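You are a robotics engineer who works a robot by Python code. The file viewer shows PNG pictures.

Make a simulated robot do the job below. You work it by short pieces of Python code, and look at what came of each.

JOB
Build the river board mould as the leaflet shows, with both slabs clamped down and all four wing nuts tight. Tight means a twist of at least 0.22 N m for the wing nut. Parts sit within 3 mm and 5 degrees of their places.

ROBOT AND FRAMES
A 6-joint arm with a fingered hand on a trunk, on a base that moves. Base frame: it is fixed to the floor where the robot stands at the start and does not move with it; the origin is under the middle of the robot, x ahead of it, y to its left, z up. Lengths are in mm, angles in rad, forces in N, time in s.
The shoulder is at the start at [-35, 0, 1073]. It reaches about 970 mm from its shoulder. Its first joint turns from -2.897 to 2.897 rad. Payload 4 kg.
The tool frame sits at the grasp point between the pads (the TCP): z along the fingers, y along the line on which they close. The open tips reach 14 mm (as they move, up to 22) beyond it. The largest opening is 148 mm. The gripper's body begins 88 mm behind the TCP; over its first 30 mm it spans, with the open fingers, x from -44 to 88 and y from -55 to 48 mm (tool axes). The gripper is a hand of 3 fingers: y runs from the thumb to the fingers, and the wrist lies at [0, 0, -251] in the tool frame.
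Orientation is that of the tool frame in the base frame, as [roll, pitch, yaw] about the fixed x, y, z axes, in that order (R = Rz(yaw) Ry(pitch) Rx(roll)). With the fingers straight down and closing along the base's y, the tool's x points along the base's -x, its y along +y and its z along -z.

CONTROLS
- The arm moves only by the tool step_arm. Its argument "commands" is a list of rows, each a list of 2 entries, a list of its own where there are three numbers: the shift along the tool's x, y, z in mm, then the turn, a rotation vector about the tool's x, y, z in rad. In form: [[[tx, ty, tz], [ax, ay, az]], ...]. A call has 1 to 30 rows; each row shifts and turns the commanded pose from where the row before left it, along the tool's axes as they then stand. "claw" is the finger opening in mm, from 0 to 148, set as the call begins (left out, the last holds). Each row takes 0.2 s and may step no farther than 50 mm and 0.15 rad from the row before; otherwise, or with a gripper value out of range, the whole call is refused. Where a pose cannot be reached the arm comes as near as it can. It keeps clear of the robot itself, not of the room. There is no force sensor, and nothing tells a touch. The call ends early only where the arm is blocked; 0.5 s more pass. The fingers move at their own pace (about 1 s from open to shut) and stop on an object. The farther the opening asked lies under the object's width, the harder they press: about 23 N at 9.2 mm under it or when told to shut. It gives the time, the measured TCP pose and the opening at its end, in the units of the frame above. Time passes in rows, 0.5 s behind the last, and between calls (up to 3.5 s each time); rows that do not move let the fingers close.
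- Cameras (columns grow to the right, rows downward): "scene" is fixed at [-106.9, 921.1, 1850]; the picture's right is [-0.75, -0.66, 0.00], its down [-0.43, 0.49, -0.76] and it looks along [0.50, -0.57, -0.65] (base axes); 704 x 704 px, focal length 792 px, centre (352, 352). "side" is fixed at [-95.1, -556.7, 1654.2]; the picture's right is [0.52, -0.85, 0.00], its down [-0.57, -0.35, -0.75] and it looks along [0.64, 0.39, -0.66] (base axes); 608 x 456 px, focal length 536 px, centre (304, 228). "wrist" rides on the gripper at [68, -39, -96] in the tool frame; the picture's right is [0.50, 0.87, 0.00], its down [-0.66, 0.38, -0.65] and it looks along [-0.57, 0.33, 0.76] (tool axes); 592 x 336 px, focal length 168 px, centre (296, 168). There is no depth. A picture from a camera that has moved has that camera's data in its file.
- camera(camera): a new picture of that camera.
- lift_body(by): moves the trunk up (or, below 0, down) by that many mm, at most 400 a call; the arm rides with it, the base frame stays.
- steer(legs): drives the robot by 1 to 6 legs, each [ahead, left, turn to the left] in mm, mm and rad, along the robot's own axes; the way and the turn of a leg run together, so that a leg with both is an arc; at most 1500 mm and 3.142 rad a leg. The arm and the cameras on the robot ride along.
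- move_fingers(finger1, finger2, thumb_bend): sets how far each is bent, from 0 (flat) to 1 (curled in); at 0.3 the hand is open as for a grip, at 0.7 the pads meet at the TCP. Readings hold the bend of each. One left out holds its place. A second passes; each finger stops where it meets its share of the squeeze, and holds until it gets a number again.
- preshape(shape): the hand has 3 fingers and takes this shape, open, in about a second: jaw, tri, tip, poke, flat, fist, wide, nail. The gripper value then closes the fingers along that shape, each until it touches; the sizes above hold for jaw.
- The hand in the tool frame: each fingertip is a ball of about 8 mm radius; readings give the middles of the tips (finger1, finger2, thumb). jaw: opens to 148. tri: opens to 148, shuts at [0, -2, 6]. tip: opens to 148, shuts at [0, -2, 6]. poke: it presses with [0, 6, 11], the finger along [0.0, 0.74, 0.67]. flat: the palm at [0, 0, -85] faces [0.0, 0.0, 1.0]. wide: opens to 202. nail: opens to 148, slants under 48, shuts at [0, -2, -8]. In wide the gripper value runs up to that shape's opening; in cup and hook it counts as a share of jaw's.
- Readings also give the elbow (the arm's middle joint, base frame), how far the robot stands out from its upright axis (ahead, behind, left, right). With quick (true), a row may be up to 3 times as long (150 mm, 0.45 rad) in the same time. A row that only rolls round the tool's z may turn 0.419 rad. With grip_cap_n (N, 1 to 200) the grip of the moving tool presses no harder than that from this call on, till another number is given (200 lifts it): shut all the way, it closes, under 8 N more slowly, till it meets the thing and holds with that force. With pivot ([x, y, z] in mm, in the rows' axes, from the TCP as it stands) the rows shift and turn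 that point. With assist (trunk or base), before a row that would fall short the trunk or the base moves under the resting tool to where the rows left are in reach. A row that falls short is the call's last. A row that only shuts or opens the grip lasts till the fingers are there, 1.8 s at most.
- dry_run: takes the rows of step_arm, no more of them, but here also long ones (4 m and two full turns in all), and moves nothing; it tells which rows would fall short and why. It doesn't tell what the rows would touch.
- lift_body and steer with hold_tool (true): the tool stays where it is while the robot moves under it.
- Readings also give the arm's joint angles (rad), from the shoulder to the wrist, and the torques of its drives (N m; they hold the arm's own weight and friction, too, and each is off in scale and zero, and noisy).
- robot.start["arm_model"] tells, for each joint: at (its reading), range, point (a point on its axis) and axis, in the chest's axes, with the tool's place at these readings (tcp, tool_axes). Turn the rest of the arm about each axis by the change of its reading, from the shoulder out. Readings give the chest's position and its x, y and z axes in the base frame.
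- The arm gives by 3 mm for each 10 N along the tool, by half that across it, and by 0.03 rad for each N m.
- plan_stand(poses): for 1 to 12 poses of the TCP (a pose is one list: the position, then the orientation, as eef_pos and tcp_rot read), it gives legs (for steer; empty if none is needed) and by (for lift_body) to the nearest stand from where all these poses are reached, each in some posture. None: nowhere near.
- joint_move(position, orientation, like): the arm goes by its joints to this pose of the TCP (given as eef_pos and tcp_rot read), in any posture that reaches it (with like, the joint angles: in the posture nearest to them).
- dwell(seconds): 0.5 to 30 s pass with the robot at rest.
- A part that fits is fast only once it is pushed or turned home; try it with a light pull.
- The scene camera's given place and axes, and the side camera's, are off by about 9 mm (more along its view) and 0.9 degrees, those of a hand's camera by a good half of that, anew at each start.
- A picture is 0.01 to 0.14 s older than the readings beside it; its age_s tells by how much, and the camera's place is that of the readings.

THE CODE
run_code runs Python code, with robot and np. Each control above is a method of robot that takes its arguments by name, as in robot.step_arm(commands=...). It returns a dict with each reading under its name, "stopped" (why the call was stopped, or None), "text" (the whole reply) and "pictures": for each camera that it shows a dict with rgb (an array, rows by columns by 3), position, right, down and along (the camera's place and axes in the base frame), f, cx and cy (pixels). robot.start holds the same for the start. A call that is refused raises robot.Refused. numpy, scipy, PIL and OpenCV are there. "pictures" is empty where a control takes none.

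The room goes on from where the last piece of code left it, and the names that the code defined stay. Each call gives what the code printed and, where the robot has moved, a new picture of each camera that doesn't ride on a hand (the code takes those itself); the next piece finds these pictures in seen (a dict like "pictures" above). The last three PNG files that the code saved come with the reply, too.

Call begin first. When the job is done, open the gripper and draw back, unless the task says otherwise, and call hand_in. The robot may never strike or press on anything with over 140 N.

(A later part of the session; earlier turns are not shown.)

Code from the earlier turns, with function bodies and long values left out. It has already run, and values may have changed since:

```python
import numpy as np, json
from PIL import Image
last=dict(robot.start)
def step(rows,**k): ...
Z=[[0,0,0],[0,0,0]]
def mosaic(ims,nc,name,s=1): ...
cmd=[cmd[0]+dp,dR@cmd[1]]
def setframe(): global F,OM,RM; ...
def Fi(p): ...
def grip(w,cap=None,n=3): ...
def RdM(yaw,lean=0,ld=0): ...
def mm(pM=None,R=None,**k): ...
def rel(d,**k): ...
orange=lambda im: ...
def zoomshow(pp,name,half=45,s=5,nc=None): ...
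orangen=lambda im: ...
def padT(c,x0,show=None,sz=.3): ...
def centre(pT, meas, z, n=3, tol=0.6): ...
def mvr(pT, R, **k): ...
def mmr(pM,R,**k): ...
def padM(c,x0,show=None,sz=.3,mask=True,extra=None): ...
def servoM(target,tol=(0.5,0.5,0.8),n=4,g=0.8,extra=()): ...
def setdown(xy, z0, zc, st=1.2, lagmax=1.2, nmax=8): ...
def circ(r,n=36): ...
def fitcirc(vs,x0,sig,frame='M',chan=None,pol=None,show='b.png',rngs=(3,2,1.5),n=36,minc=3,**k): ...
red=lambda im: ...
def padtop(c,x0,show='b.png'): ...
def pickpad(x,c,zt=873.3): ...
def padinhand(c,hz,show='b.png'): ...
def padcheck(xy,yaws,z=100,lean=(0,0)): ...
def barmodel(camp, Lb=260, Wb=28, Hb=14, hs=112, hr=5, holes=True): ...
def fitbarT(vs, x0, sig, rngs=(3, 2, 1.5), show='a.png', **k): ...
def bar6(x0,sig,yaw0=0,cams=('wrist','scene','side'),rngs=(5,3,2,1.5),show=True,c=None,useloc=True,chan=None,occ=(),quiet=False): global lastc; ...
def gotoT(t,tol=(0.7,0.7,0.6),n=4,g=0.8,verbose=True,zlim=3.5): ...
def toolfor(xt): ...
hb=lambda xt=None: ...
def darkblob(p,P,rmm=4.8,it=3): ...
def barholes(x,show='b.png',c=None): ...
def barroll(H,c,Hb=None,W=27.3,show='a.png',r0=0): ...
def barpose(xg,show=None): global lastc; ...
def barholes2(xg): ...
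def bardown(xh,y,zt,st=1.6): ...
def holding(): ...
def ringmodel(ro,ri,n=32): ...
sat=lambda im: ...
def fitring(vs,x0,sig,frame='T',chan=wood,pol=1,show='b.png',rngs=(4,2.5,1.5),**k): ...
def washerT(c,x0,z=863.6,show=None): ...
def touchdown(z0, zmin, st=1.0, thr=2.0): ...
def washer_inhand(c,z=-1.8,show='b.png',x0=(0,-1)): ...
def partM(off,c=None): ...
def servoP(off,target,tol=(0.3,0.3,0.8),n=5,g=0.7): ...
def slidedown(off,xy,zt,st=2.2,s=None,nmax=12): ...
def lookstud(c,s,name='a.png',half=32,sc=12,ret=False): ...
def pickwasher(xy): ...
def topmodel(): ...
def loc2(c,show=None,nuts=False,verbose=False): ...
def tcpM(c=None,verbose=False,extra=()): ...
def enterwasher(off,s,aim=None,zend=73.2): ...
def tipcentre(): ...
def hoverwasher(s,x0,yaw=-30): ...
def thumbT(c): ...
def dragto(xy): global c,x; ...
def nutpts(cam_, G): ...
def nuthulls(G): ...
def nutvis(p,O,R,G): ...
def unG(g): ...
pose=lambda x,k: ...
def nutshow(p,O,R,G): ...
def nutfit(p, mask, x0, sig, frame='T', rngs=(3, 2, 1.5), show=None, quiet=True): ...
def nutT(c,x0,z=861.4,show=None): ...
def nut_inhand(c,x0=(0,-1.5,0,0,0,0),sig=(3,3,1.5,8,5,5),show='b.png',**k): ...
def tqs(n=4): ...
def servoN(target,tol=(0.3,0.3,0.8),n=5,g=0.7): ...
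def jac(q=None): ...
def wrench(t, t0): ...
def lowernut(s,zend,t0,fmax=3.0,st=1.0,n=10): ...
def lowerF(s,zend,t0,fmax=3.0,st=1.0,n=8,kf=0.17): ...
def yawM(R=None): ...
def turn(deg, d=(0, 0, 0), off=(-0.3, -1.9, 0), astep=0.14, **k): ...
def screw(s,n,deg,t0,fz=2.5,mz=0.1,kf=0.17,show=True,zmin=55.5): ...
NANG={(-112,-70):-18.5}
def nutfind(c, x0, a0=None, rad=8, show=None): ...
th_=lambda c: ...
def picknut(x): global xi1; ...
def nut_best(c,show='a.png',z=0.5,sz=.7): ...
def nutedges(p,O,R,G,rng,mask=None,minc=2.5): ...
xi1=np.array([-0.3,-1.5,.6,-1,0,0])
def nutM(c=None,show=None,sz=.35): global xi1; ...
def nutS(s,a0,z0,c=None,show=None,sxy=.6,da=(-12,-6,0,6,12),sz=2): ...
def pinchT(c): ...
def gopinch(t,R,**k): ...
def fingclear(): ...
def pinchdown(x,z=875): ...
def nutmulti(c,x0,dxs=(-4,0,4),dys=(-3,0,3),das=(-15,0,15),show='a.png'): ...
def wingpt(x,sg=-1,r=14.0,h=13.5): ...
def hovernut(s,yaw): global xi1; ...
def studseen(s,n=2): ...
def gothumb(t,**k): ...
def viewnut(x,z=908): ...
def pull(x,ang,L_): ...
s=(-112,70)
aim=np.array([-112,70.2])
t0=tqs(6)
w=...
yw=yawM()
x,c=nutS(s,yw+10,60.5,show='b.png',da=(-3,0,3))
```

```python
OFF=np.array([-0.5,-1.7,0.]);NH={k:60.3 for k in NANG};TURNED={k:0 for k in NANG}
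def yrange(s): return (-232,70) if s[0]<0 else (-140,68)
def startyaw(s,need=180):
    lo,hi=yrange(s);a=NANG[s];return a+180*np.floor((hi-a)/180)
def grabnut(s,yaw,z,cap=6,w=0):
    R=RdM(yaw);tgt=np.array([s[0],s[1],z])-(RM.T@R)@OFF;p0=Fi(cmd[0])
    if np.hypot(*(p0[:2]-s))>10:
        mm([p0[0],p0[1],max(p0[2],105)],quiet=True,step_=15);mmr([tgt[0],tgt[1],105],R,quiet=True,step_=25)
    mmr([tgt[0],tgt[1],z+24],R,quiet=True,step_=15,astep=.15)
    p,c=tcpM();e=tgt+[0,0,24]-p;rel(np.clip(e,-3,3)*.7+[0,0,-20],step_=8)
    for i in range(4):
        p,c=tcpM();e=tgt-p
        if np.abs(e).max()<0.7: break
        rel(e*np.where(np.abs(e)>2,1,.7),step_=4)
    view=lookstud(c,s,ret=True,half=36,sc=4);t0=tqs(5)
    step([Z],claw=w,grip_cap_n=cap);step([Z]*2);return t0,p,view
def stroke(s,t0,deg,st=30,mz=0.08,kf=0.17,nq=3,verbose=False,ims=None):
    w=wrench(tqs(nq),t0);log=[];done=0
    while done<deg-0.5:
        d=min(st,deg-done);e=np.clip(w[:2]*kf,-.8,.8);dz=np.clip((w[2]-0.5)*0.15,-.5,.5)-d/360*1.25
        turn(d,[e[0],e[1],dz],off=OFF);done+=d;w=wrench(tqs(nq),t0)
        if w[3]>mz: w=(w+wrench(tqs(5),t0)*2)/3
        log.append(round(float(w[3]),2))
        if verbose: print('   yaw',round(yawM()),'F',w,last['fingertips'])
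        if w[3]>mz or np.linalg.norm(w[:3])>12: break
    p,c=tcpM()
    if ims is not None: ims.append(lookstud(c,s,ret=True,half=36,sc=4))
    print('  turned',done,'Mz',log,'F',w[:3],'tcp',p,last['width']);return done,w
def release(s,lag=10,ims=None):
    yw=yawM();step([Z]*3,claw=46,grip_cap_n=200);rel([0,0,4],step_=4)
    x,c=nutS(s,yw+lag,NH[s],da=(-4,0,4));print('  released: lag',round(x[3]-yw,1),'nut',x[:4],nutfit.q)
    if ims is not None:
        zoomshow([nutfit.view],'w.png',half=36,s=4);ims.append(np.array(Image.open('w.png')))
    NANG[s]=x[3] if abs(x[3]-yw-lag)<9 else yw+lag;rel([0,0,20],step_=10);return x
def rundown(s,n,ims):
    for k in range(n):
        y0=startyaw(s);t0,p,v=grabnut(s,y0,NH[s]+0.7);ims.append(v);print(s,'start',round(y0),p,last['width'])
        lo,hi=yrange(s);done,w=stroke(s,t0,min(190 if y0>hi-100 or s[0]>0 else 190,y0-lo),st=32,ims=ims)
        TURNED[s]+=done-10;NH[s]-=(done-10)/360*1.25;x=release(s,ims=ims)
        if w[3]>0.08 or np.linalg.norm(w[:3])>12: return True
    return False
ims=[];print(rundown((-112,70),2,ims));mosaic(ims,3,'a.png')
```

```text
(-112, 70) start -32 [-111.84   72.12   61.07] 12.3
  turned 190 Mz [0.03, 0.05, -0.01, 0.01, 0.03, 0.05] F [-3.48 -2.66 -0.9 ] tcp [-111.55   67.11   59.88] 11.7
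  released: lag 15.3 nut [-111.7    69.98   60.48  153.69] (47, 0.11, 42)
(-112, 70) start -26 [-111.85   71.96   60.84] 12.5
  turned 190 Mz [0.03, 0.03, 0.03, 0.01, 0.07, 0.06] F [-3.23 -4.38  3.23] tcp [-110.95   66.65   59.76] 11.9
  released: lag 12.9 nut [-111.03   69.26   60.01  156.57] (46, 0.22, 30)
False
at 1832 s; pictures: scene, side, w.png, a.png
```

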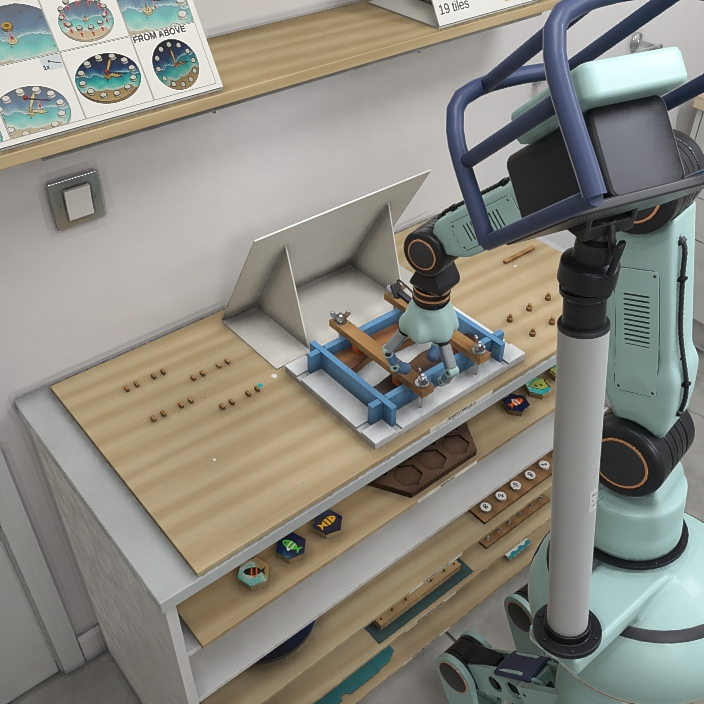

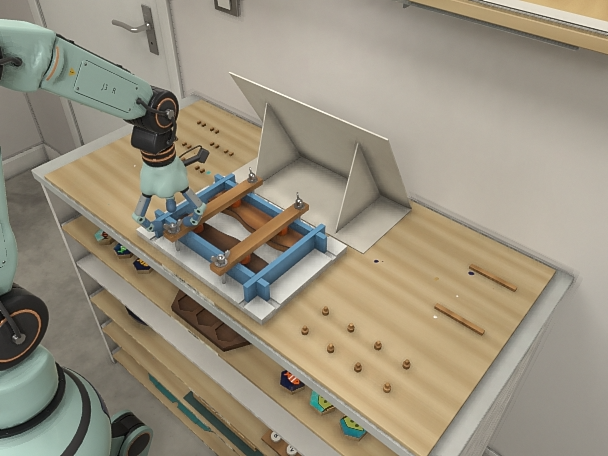

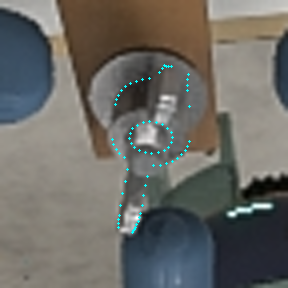

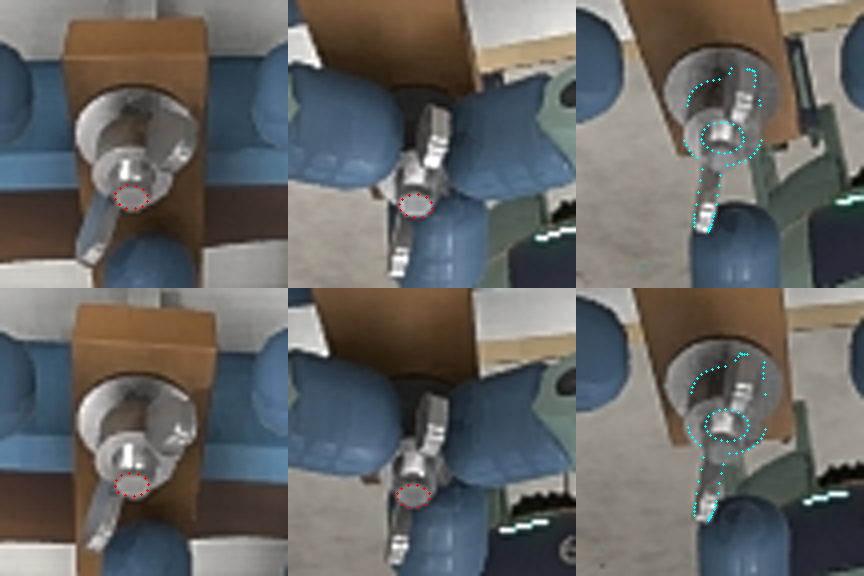

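```python
ims=[];print(rundown((-112,70),3,ims));mosaic(ims,3,'a.png');print(TURNED,NH)
```

```text
(-112, 70) start -23 [-111.48   71.3    59.84] 11.1
  turned 190 Mz [0.03, 0.01, 0.05, 0.02, 0.05, 0.0] F [-1.12 -0.24 -0.23] tcp [-111.21   67.34   59.34] 10.6
  released: lag 9.9 nut [-111.18   69.84   59.66  156.49] (48, 0.12, 38)
(-112, 70) start -24 [-112.33   72.35   58.49] 11.3
  turned 190 Mz [0.05, 0.02, -0.01, 0.02, 0.0, -0.01] F [-0.55 -0.45  0.62] tcp [-110.61   67.47   58.06] 11.2
  released: lag 10.6 nut [-111.67   70.01   58.37  157.12] (45, 0.12, 36)
(-112, 70) start -23 [-112.03   71.71   58.02] 11.5
  turned 190 Mz [0.04, 0.05, 0.03, 0.07, 0.05, 0.03] F [-0.3  -1.08  0.27] tcp [-111.07   67.32   57.94] 11.1
  released: lag 11.4 nut [-111.2    69.85   58.21  158.53] (44, 0.14, 33)
False
{(-112, -70): 0, (112, -70): 0, (112, 70): 0, (-112, 70): 900} {(-112, -70): 60.3, (112, -70): 60.3, (112, 70): 60.3, (-112, 70): 57.175}
at 1922 s; pictures: scene, side, w.png, a.png
```

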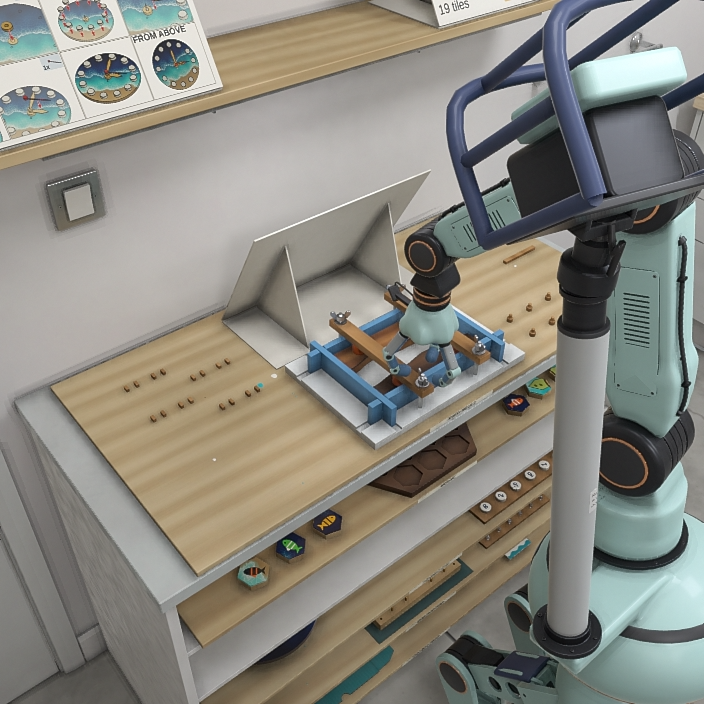

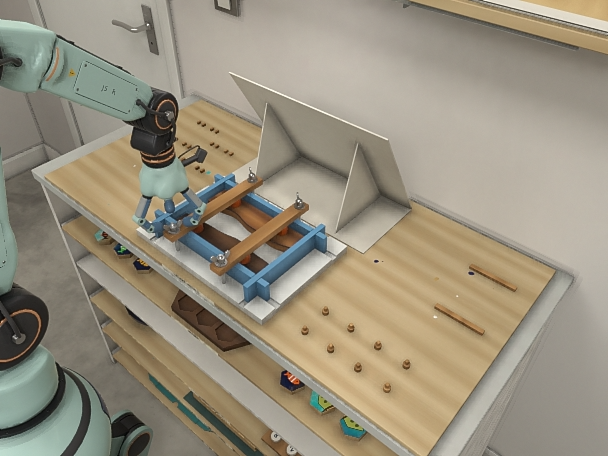

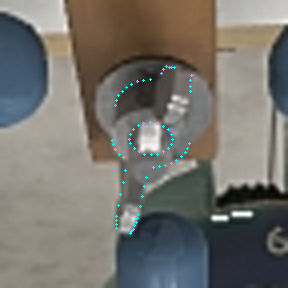

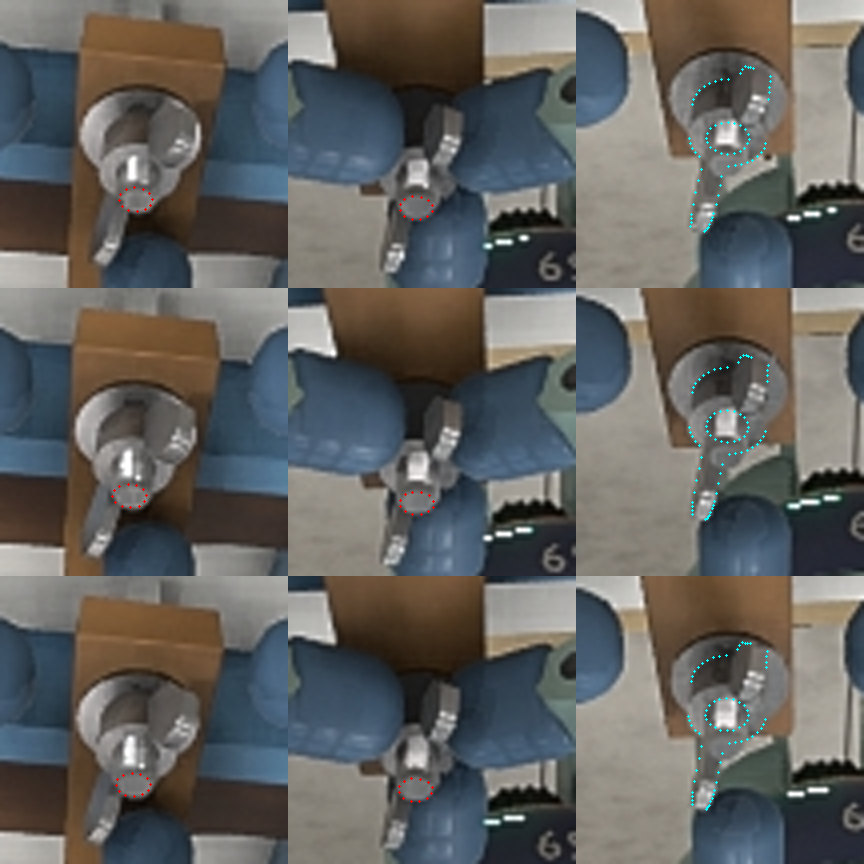

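```python
NH[(-112,70)]=57.6;NH[(112,70)]=60.7
ims=[];print(rundown((112,70),4,ims));mosaic(ims,3,'a.png');print(TURNED,NH,NANG)
```

```text
(112, 70) start 58 [109.99  70.71  60.79] 11.7
  turned 190 Mz [0.02, 0.01, 0.07, 0.04, 0.02, 0.05] F [-0.34 -2.1   1.4 ] tcp [114.44  69.59  60.22] 11.6
  released: lag 15.4 nut [ 111.71   70.1    61.34 -116.2 ] (47, 0.14, 38)
(112, 70) start 64 [110.47  70.3   60.44] 12.8
  turned 190 Mz [-0.02, 0.04, 0.02, 0.04, 0.04, 0.05] F [ 3.09 -2.97  0.14] tcp [113.99  70.79  59.81] 12.4
  released: lag 10.7 nut [ 112.55   71.15   59.67 -115.54] (43, 0.32, 24)
(112, 70) start 64 [110.77  70.38  59.88] 10.1
  turned 190 Mz [0.07, 0.02, 0.03, 0.03, 0.02, 0.03] F [-0.86 -0.76 -0.91] tcp [114.13  69.84  59.57] 10.0
  released: lag 14.1 nut [ 111.8    70.38   60.17 -111.47] (45, 0.2, 31)
(112, 70) start -111 [113.23  69.59  59.13] 12.0
  turned 28.525546728833433 Mz [0.02] F [1.74 1.22 0.38] tcp [113.91  68.82  58.69] 11.9
  released: lag 8.5 nut [ 111.79   70.06   59.94 -131.53] (48, 0.23, 33)
False
{(-112, -70): 0, (112, -70): 0, (112, 70): np.float64(558.5255467288334), (-112, 70): 900} {(-112, -70): 60.3, (112, -70): 60.3, (112, 70): np.float64(58.76067518496933), (-112, 70): 57.6} {(-112, -70): -18.5, (112, -70): -127, (112, 70): np.float64(-131.5326628508156), (-112, 70): np.float64(158.52699166236937)}
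at 2029 s; pictures: scene, side, w.png, a.png
```

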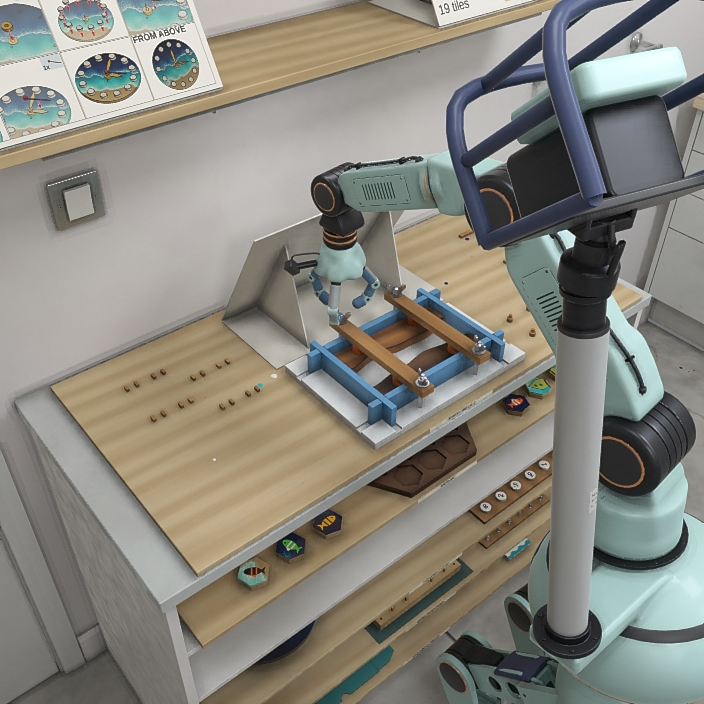

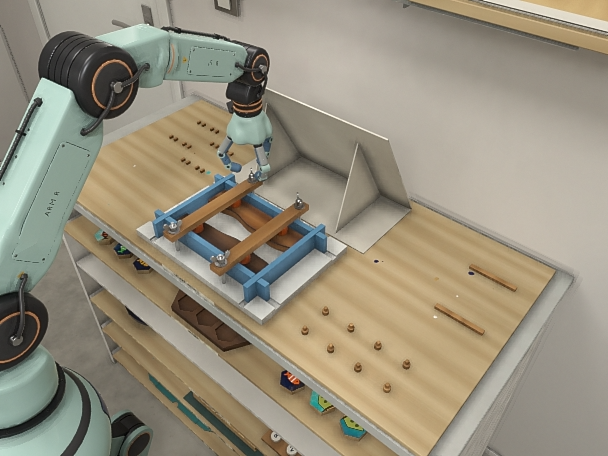

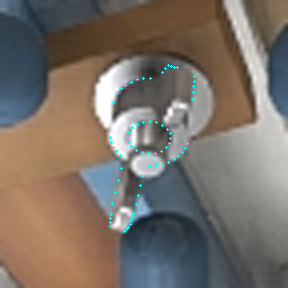

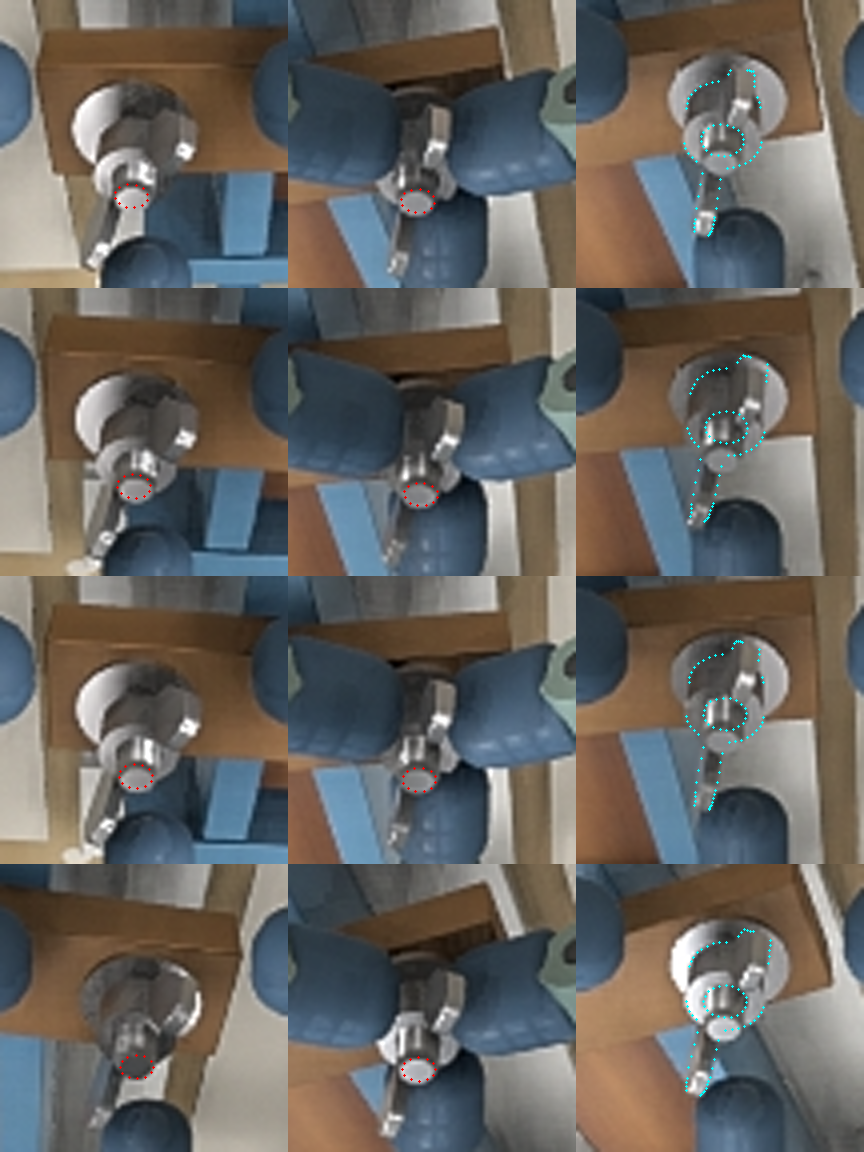

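```python
NH[(112,70)]=59.1
ims=[];print(rundown((112,70),2,ims));mosaic(ims,3,'a.png');print(TURNED,NH,NANG)
```

```text
(112, 70) start 48 [110.22  70.24  60.45] 12.4
  turned 188.4673371491844 Mz [-0.0, 0.05, 0.06, 0.02, 0.03, 0.02] F [ 0.31 -1.77  0.01] tcp [114.51  69.56  60.01] 12.5
  released: lag 13.4 nut [ 111.81   70.11   59.35 -126.56] (52, 0.2, 37)
(112, 70) start 53 [110.2   70.21  59.21] 12.6
  turned 190 Mz [0.03, 0.02, -0.0, 0.06, 0.07, 0.04] F [ 1.64 -3.07  0.38] tcp [114.39  69.92  58.45] 11.5
  released: lag 11.0 nut [ 111.76   70.15   58.52 -125.53] (50, 0.24, 34)
False
{(-112, -70): 0, (112, -70): 0, (112, 70): np.float64(916.9928838780179), (-112, 70): 900} {(-112, -70): 60.3, (112, -70): 60.3, (112, 70): np.float64(57.85532174600978), (-112, 70): 57.6} {(-112, -70): -18.5, (112, -70): -127, (112, 70): np.float64(-125.5260976240198), (-112, 70): np.float64(158.52699166236937)}
at 2087 s; pictures: scene, side, w.png, a.png
```

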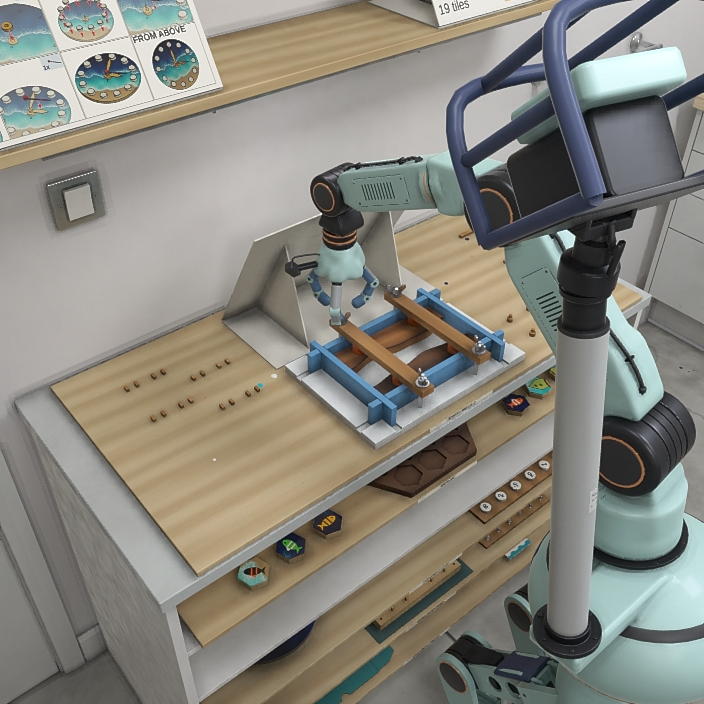

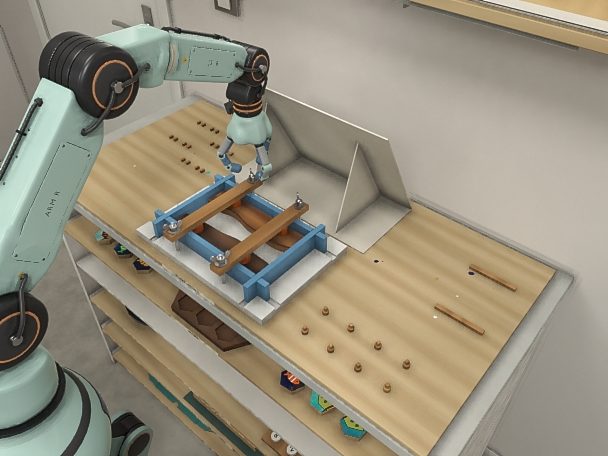

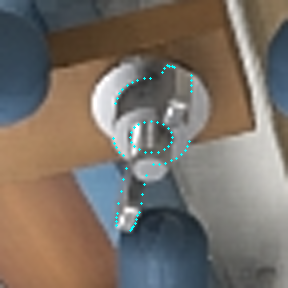

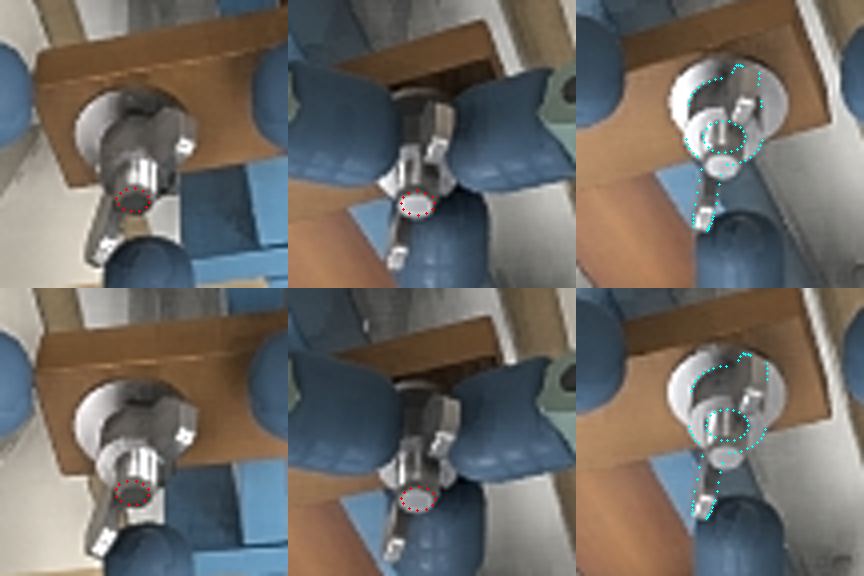

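```python
def rundown(s,n,ims,st=32,mz=0.08,deg=192):
    for k in range(n):
        y0=startyaw(s);t0,p,v=grabnut(s,y0,max(NH[s]+0.7,58.5));ims.append(v);print(s,'start',round(y0),p,last['width'])
        lo,hi=yrange(s);done,w=stroke(s,t0,min(deg,y0-lo),st=st,ims=ims,mz=mz)
        TURNED[s]+=done-10;NH[s]=max(57.3,NH[s]-(done-10)/360*1.25);x=release(s,lag=13,ims=ims)
        if w[3]>mz or np.linalg.norm(w[:3])>12: return True
    return False
ims=[];print(rundown((112,70),1,ims,st=20,mz=.09));print(rundown((-112,70),1,ims,st=20,mz=.09));mosaic(ims,3,'a.png');print(TURNED,NH,NANG)
```

```text
(112, 70) start 54 [110.31  69.74  58.26] 12.9
  turned 192 Mz [0.05, 0.02, 0.05, 0.04, 0.03, 0.08, 0.05, 0.08, 0.07, 0.04] F [-1.41 -1.97  0.1 ] tcp [114.91  68.36  58.41] 12.1
  released: lag 14.5 nut [ 111.84   69.88   57.87 -123.05] (52, 0.21, 43)
False
(-112, 70) start -21 [-111.6    71.11   58.33] 11.9
  turned 192 Mz [0.0, 0.02, 0.03, 0.01, 0.06, 0.03, 0.06, 0.04, 0.03, 0.03] F [-0.9   0.49 -0.22] tcp [-111.99   67.2    57.64] 11.9
  released: lag 12.9 nut [-111.29   69.82   57.7   159.41] (50, 0.16, 35)
False
{(-112, -70): 0, (112, -70): 0, (112, 70): np.float64(1098.992883878018), (-112, 70): 1082} {(-112, -70): 60.3, (112, -70): 60.3, (112, 70): 57.3, (-112, 70): 57.3} {(-112, -70): -18.5, (112, -70): -127, (112, 70): np.float64(-123.04540226734889), (-112, 70): np.float64(159.41480608547977)}
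at 2158 s; pictures: scene, side, w.png, a.png
```

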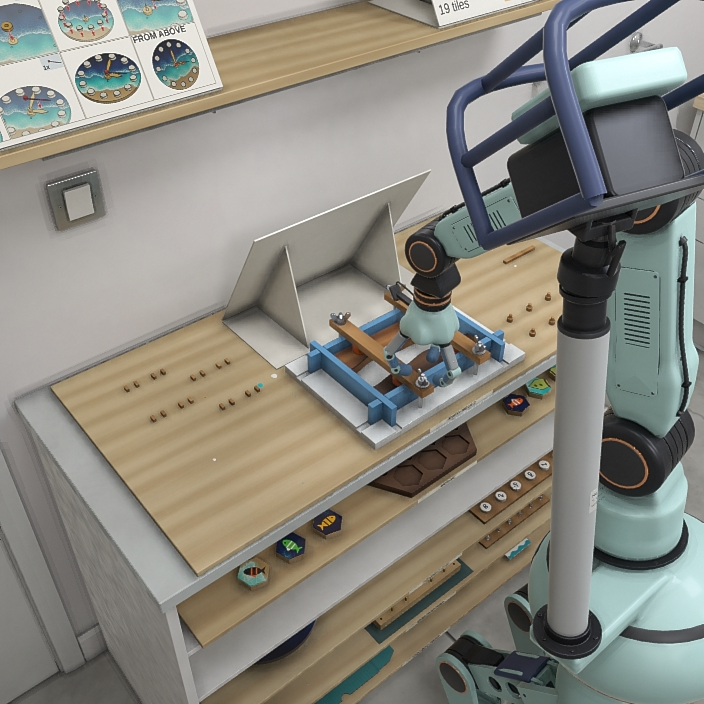

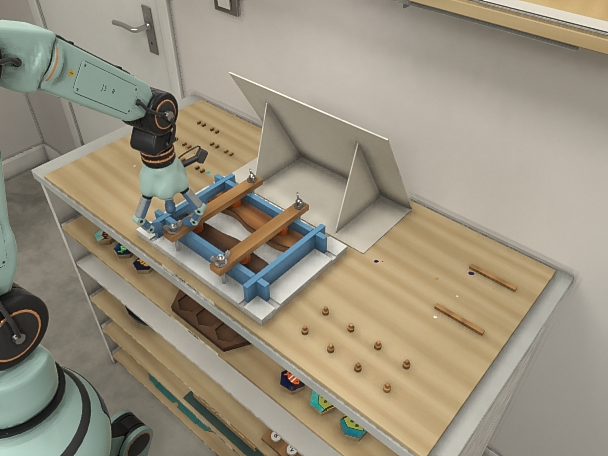

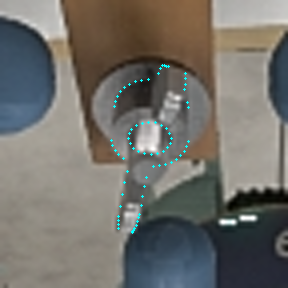

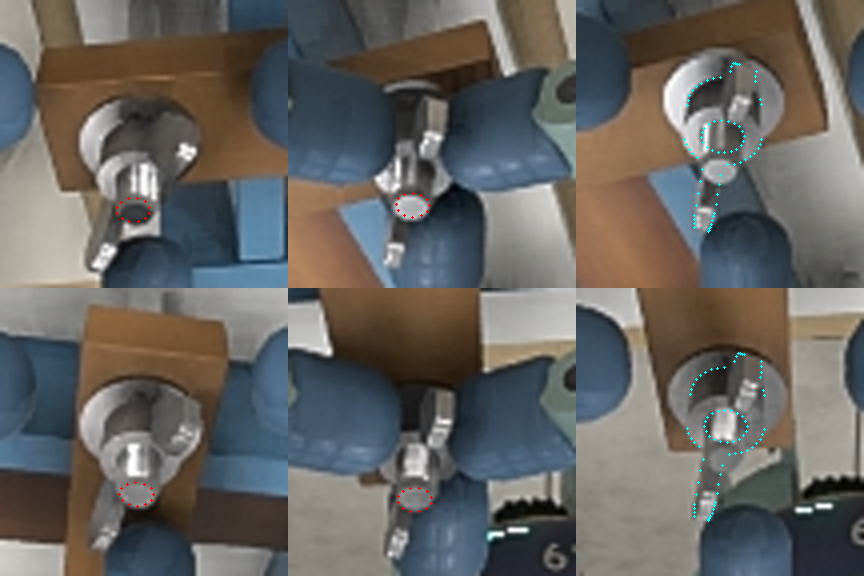

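```python
ims=[];print(rundown((-112,70),1,ims,st=20,mz=.09));print(rundown((112,70),1,ims,st=20,mz=.09));mosaic(ims,3,'a.png');print(TURNED,NH,NANG)
```

```text
(-112, 70) start -21 [-112.45   71.58   58.51] 12.6
  turned 80 Mz [0.07, 0.06, 0.04, 0.1] F [ 0.87 -1.35  0.34] tcp [-108.55   71.27   58.84] 11.2
  released: lag 17.1 nut [-111.53   70.38   57.84  -83.47] (46, 0.14, 42)
True
(112, 70) start 57 [110.25  70.11  58.33] 15.6
  turned 140 Mz [0.07, 0.05, 0.08, 0.06, 0.07, 0.08, 0.12] F [3.46 1.12 2.28] tcp [113.88  73.33  58.16] 12.3
  released: lag 18.0 nut [111.99  70.25  56.87 -65.08] (51, 0.15, 42)
True
{(-112, -70): 0, (112, -70): 0, (112, 70): np.float64(1228.992883878018), (-112, 70): 1152} {(-112, -70): 60.3, (112, -70): 60.3, (112, 70): 57.3, (-112, 70): 57.3} {(-112, -70): -18.5, (112, -70): -127, (112, 70): np.float64(-65.0753704944442), (-112, 70): np.float64(-83.46688569680366)}
at 2218 s; pictures: scene, side, w.png, a.png
```

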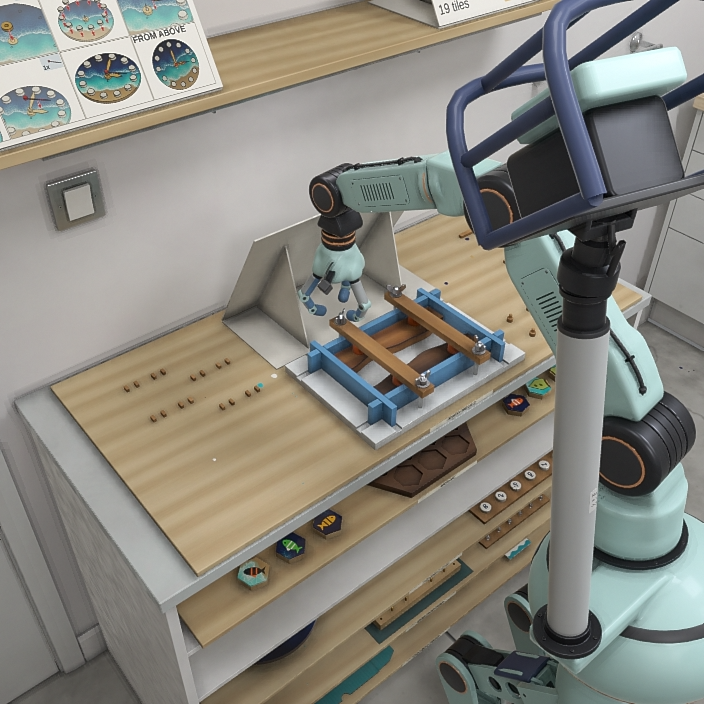

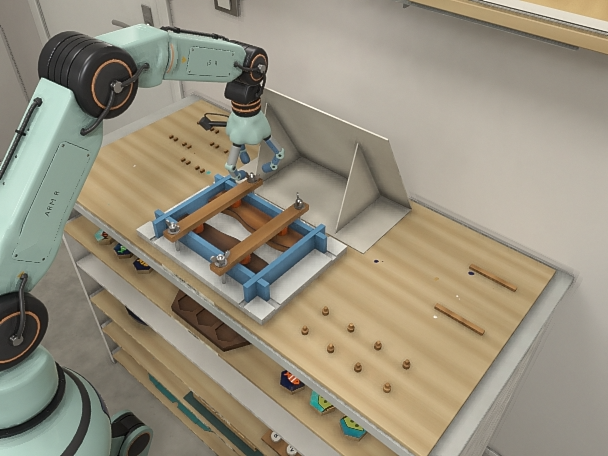

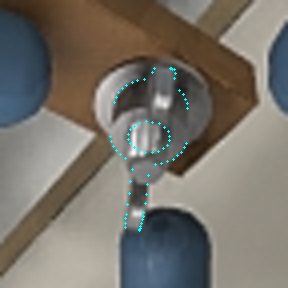

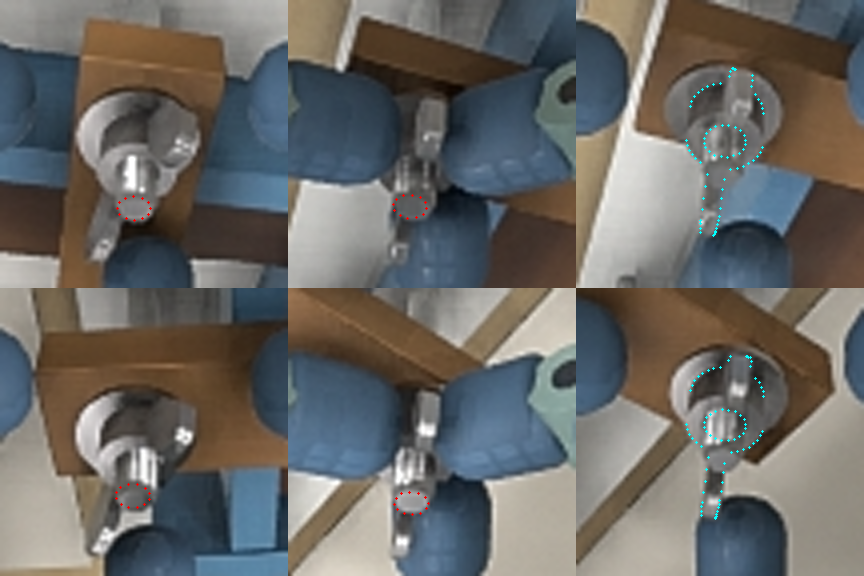

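```python
NH[(112,-70)]=60.7;NH[(-112,-70)]=60.6
ims=[];print(rundown((112,-70),3,ims,mz=.09,deg=194));mosaic(ims,3,'a.png');print(TURNED,NH,NANG)
```

```text
(112, -70) start 53 [110.55 -69.1   62.08] 12.1
  turned 193.0 Mz [0.03, -0.0, -0.01, 0.03, 0.01, 0.06, 0.01] F [-1.52 -0.12 -0.08] tcp [114.82 -71.77  61.27] 12.2
  released: lag 12.2 nut [ 111.81  -69.7    61.5  -127.76] (52, 0.17, 40)
(112, -70) start 52 [110.2  -70.04  60.75] 11.1
  turned 192 Mz [-0.01, -0.02, 0.01, 0.07, -0.0, 0.02] F [-0.48 -2.64  2.38] tcp [114.32 -71.99  59.33] 11.8
  released: lag 15.9 nut [ 111.87  -70.59   60.43 -123.9 ] (47, 0.09, 41)
(112, -70) start 56 [110.89 -69.48  60.45] 12.1
  turned 194 Mz [0.02, 0.03, 0.06, 0.02, 0.05, 0.06, 0.06] F [-0.61 -1.48 -0.41] tcp [113.84 -71.89  59.4 ] 12.2
  released: lag 12.3 nut [ 112.03  -70.29   60.18 -125.55] (46, 0.14, 39)
False
{(-112, -70): 0, (112, -70): np.float64(549.0), (112, 70): np.float64(1228.992883878018), (-112, 70): 1152} {(-112, -70): 60.6, (112, -70): np.float64(58.79375000000001), (112, 70): 57.3, (-112, 70): 57.3} {(-112, -70): -18.5, (112, -70): np.float64(-125.55324789190084), (112, 70): np.float64(-65.0753704944442), (-112, 70): np.float64(-83.46688569680366)}
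at 2311 s; pictures: scene, side, w.png, a.png
```

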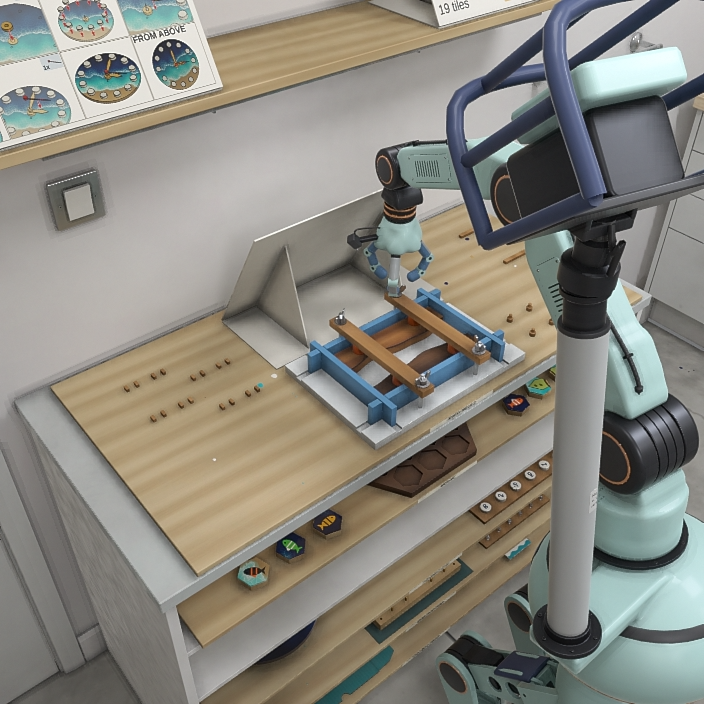

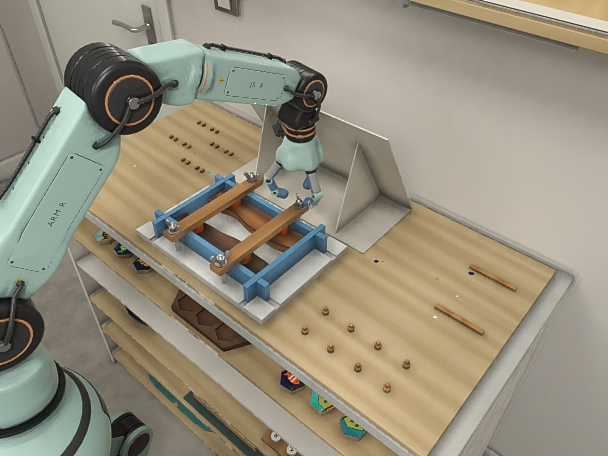

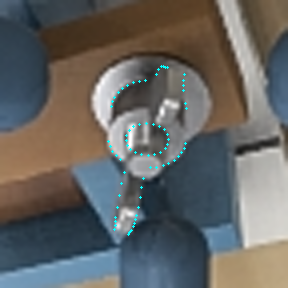

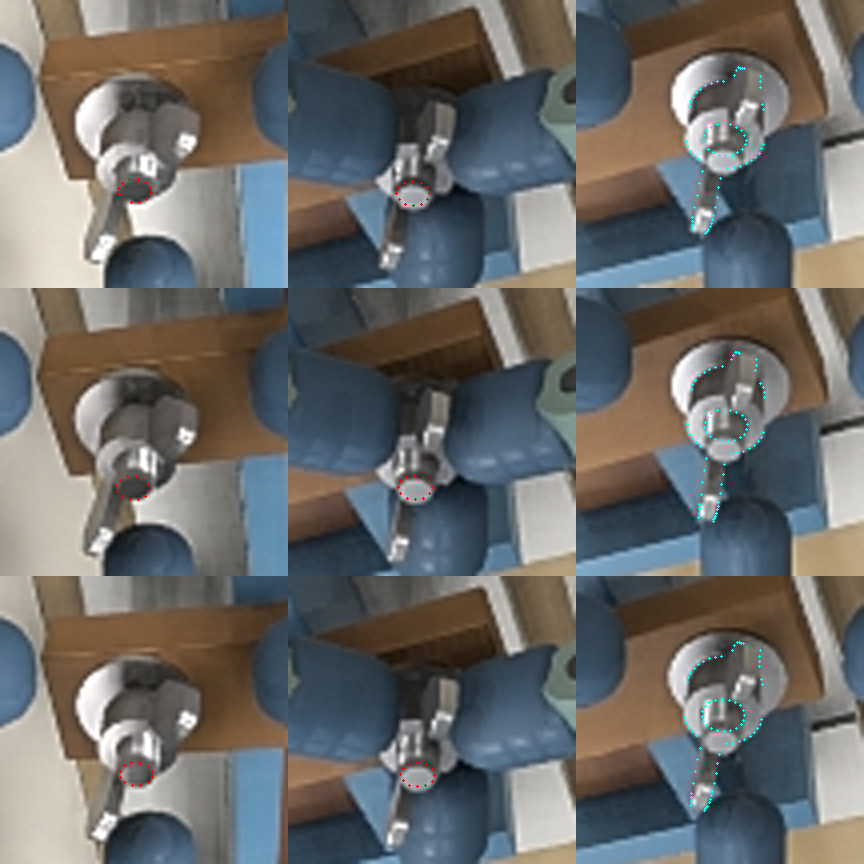

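```python
NH[(112,-70)]=59.1
ims=[];print(rundown((112,-70),2,ims,mz=.09,deg=192));print(rundown((-112,-70),2,ims,mz=.09,deg=192));mosaic(ims,6,'a.png');print(TURNED,NH,NANG)
```

```text
(112, -70) start 54 [109.93 -68.86  60.26] 12.0
  turned 192 Mz [-0.0, 0.03, 0.0, 0.0, 0.02, 0.01] F [ 1.02 -3.31 -0.37] tcp [113.75 -71.03  59.28] 12.3
  released: lag 13.2 nut [ 112.    -70.41   59.38 -124.33] (50, 0.2, 39)
(112, -70) start 56 [110.54 -69.42  59.01] 10.9
  turned 192 Mz [0.01, 0.02, 0.07, 0.04, 0.01, 0.08] F [ 1.89 -3.74 -0.24] tcp [114.59 -71.04  58.  ] 11.5
  released: lag 10.0 nut [ 111.73  -70.54   58.34 -126.28] (50, 0.22, 34)
False
(-112, -70) start -18 [-111.71  -68.22   61.77] 12.2
  turned 192 Mz [0.06, 0.05, 0.06, 0.05, 0.08, 0.07] F [-3.6  -3.81  0.67] tcp [-111.64  -73.01   60.77] 11.6
  released: lag 14.3 nut [-111.68  -70.05   60.09  163.82] (48, 0.11, 41)
(-112, -70) start -16 [-111.92  -67.93   60.7 ] 12.4
  turned 192 Mz [0.05, -0.01, -0.02, 0.04, 0.03, 0.02] F [-1.21 -1.64  1.34] tcp [-110.61  -72.66   59.65] 12.0
  released: lag 11.6 nut [-111.25  -70.05   60.    163.38] (47, 0.12, 40)
False
{(-112, -70): 364, (112, -70): np.float64(913.0), (112, 70): np.float64(1228.992883878018), (-112, 70): 1152} {(-112, -70): 59.336111111111116, (112, -70): 57.836111111111116, (112, 70): 57.3, (-112, 70): 57.3} {(-112, -70): np.float64(163.38097242884135), (112, -70): np.float64(-126.28181568043709), (112, 70): np.float64(-65.0753704944442), (-112, 70): np.float64(-83.46688569680366)}
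at 2430 s; pictures: scene, side, w.png, a.png
```

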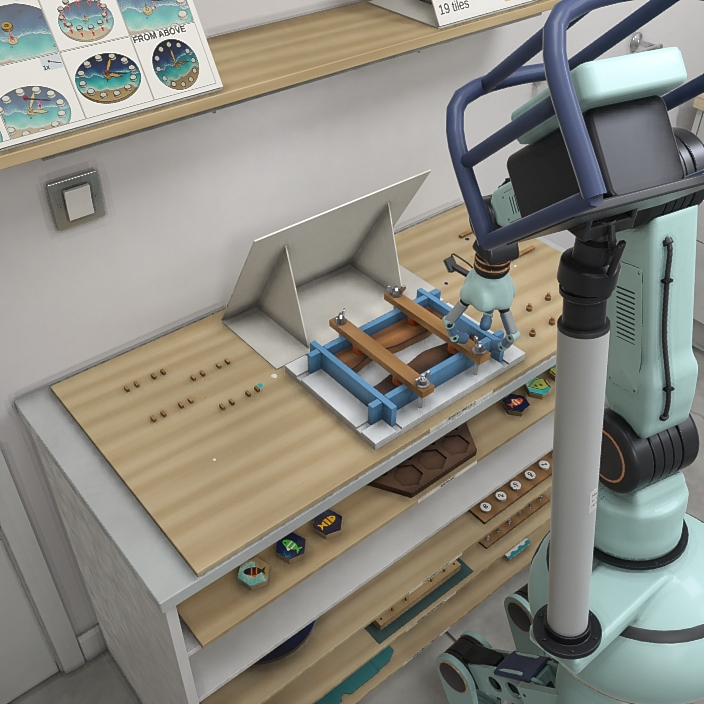

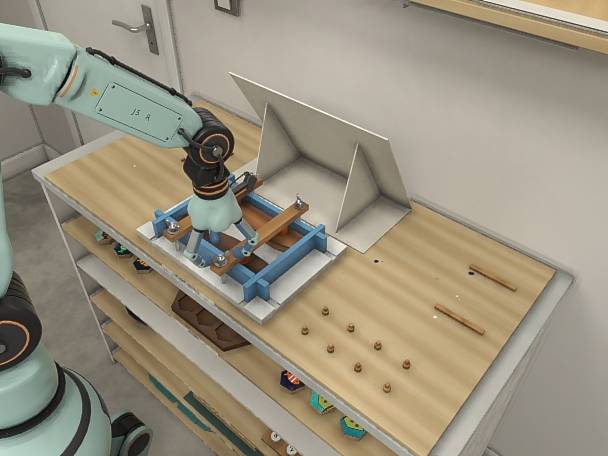

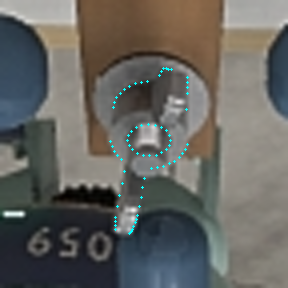

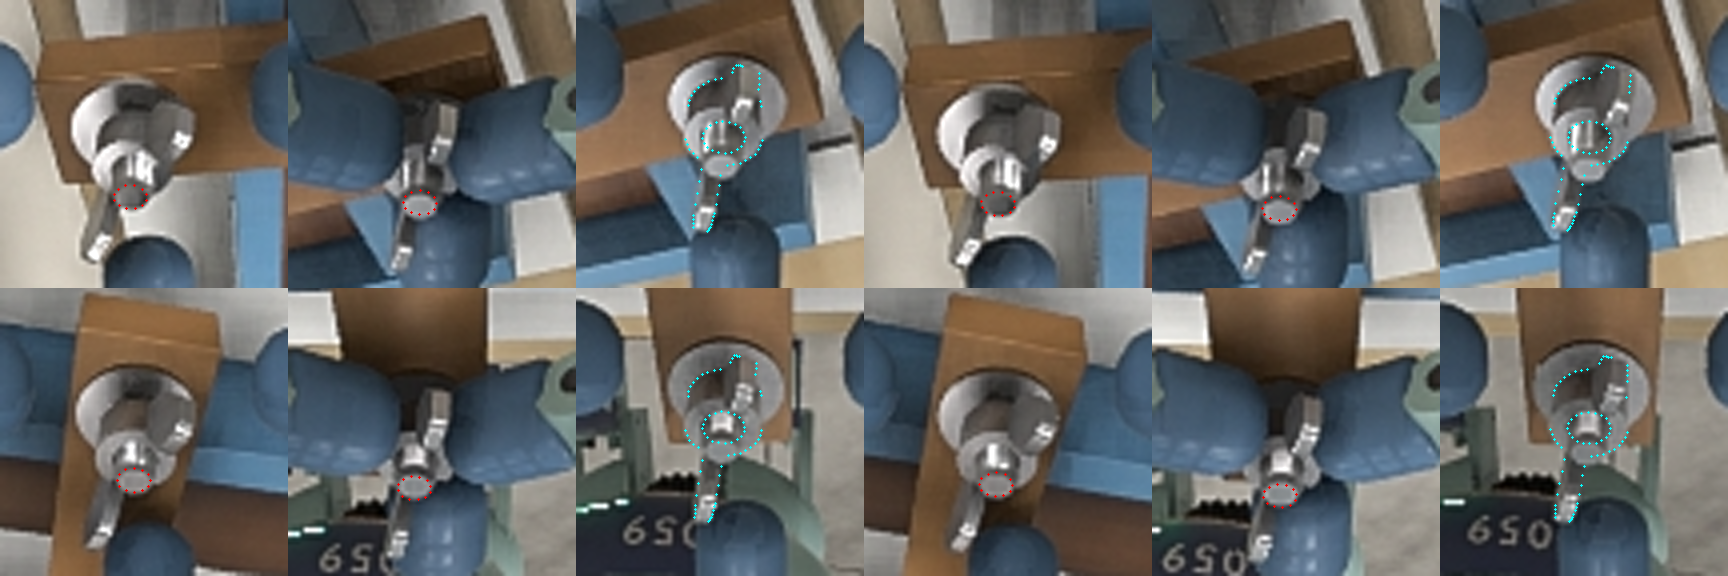

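```python
ims=[];print(rundown((-112,-70),3,ims,mz=.09,deg=192));mosaic(ims,3,'a.png');print(TURNED,NH,NANG)
```

```text
(-112, -70) start -17 [-111.6   -68.28   60.11] 11.8
  turned 192 Mz [0.09, 0.01, 0.06, 0.02, 0.07, 0.04] F [-4.12 -1.87  0.51] tcp [-111.    -73.67   59.3 ] 11.0
  released: lag 16.1 nut [-111.59  -69.97   59.2   167.45] (50, 0.14, 36)
(-112, -70) start -13 [-111.55  -67.98   59.08] 11.3
  turned 192 Mz [0.05, 0.07, 0.05, 0.08, 0.08, 0.09] F [-2.13 -3.13 -0.61] tcp [-109.82  -72.69   58.19] 10.9
  released: lag 13.7 nut [-111.28  -70.1    58.85  169.19] (51, 0.12, 44)
(-112, -70) start -11 [-112.16  -67.6    59.22] 12.2
  turned 192 Mz [0.05, 0.03, 0.07, 0.07, 0.08, 0.06] F [-2.92 -4.51  0.13] tcp [-110.22  -73.2    57.35] 12.2
  released: lag 19.8 nut [-111.38  -69.76   58.2   176.97] (53, 0.11, 40)
False
{(-112, -70): 910, (112, -70): np.float64(913.0), (112, 70): np.float64(1228.992883878018), (-112, 70): 1152} {(-112, -70): 57.44027777777779, (112, -70): 57.836111111111116, (112, 70): 57.3, (-112, 70): 57.3} {(-112, -70): np.float64(176.97285655557448), (112, -70): np.float64(-126.28181568043709), (112, 70): np.float64(-65.0753704944442), (-112, 70): np.float64(-83.46688569680366)}
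at 2526 s; pictures: scene, side, w.png, a.png
```

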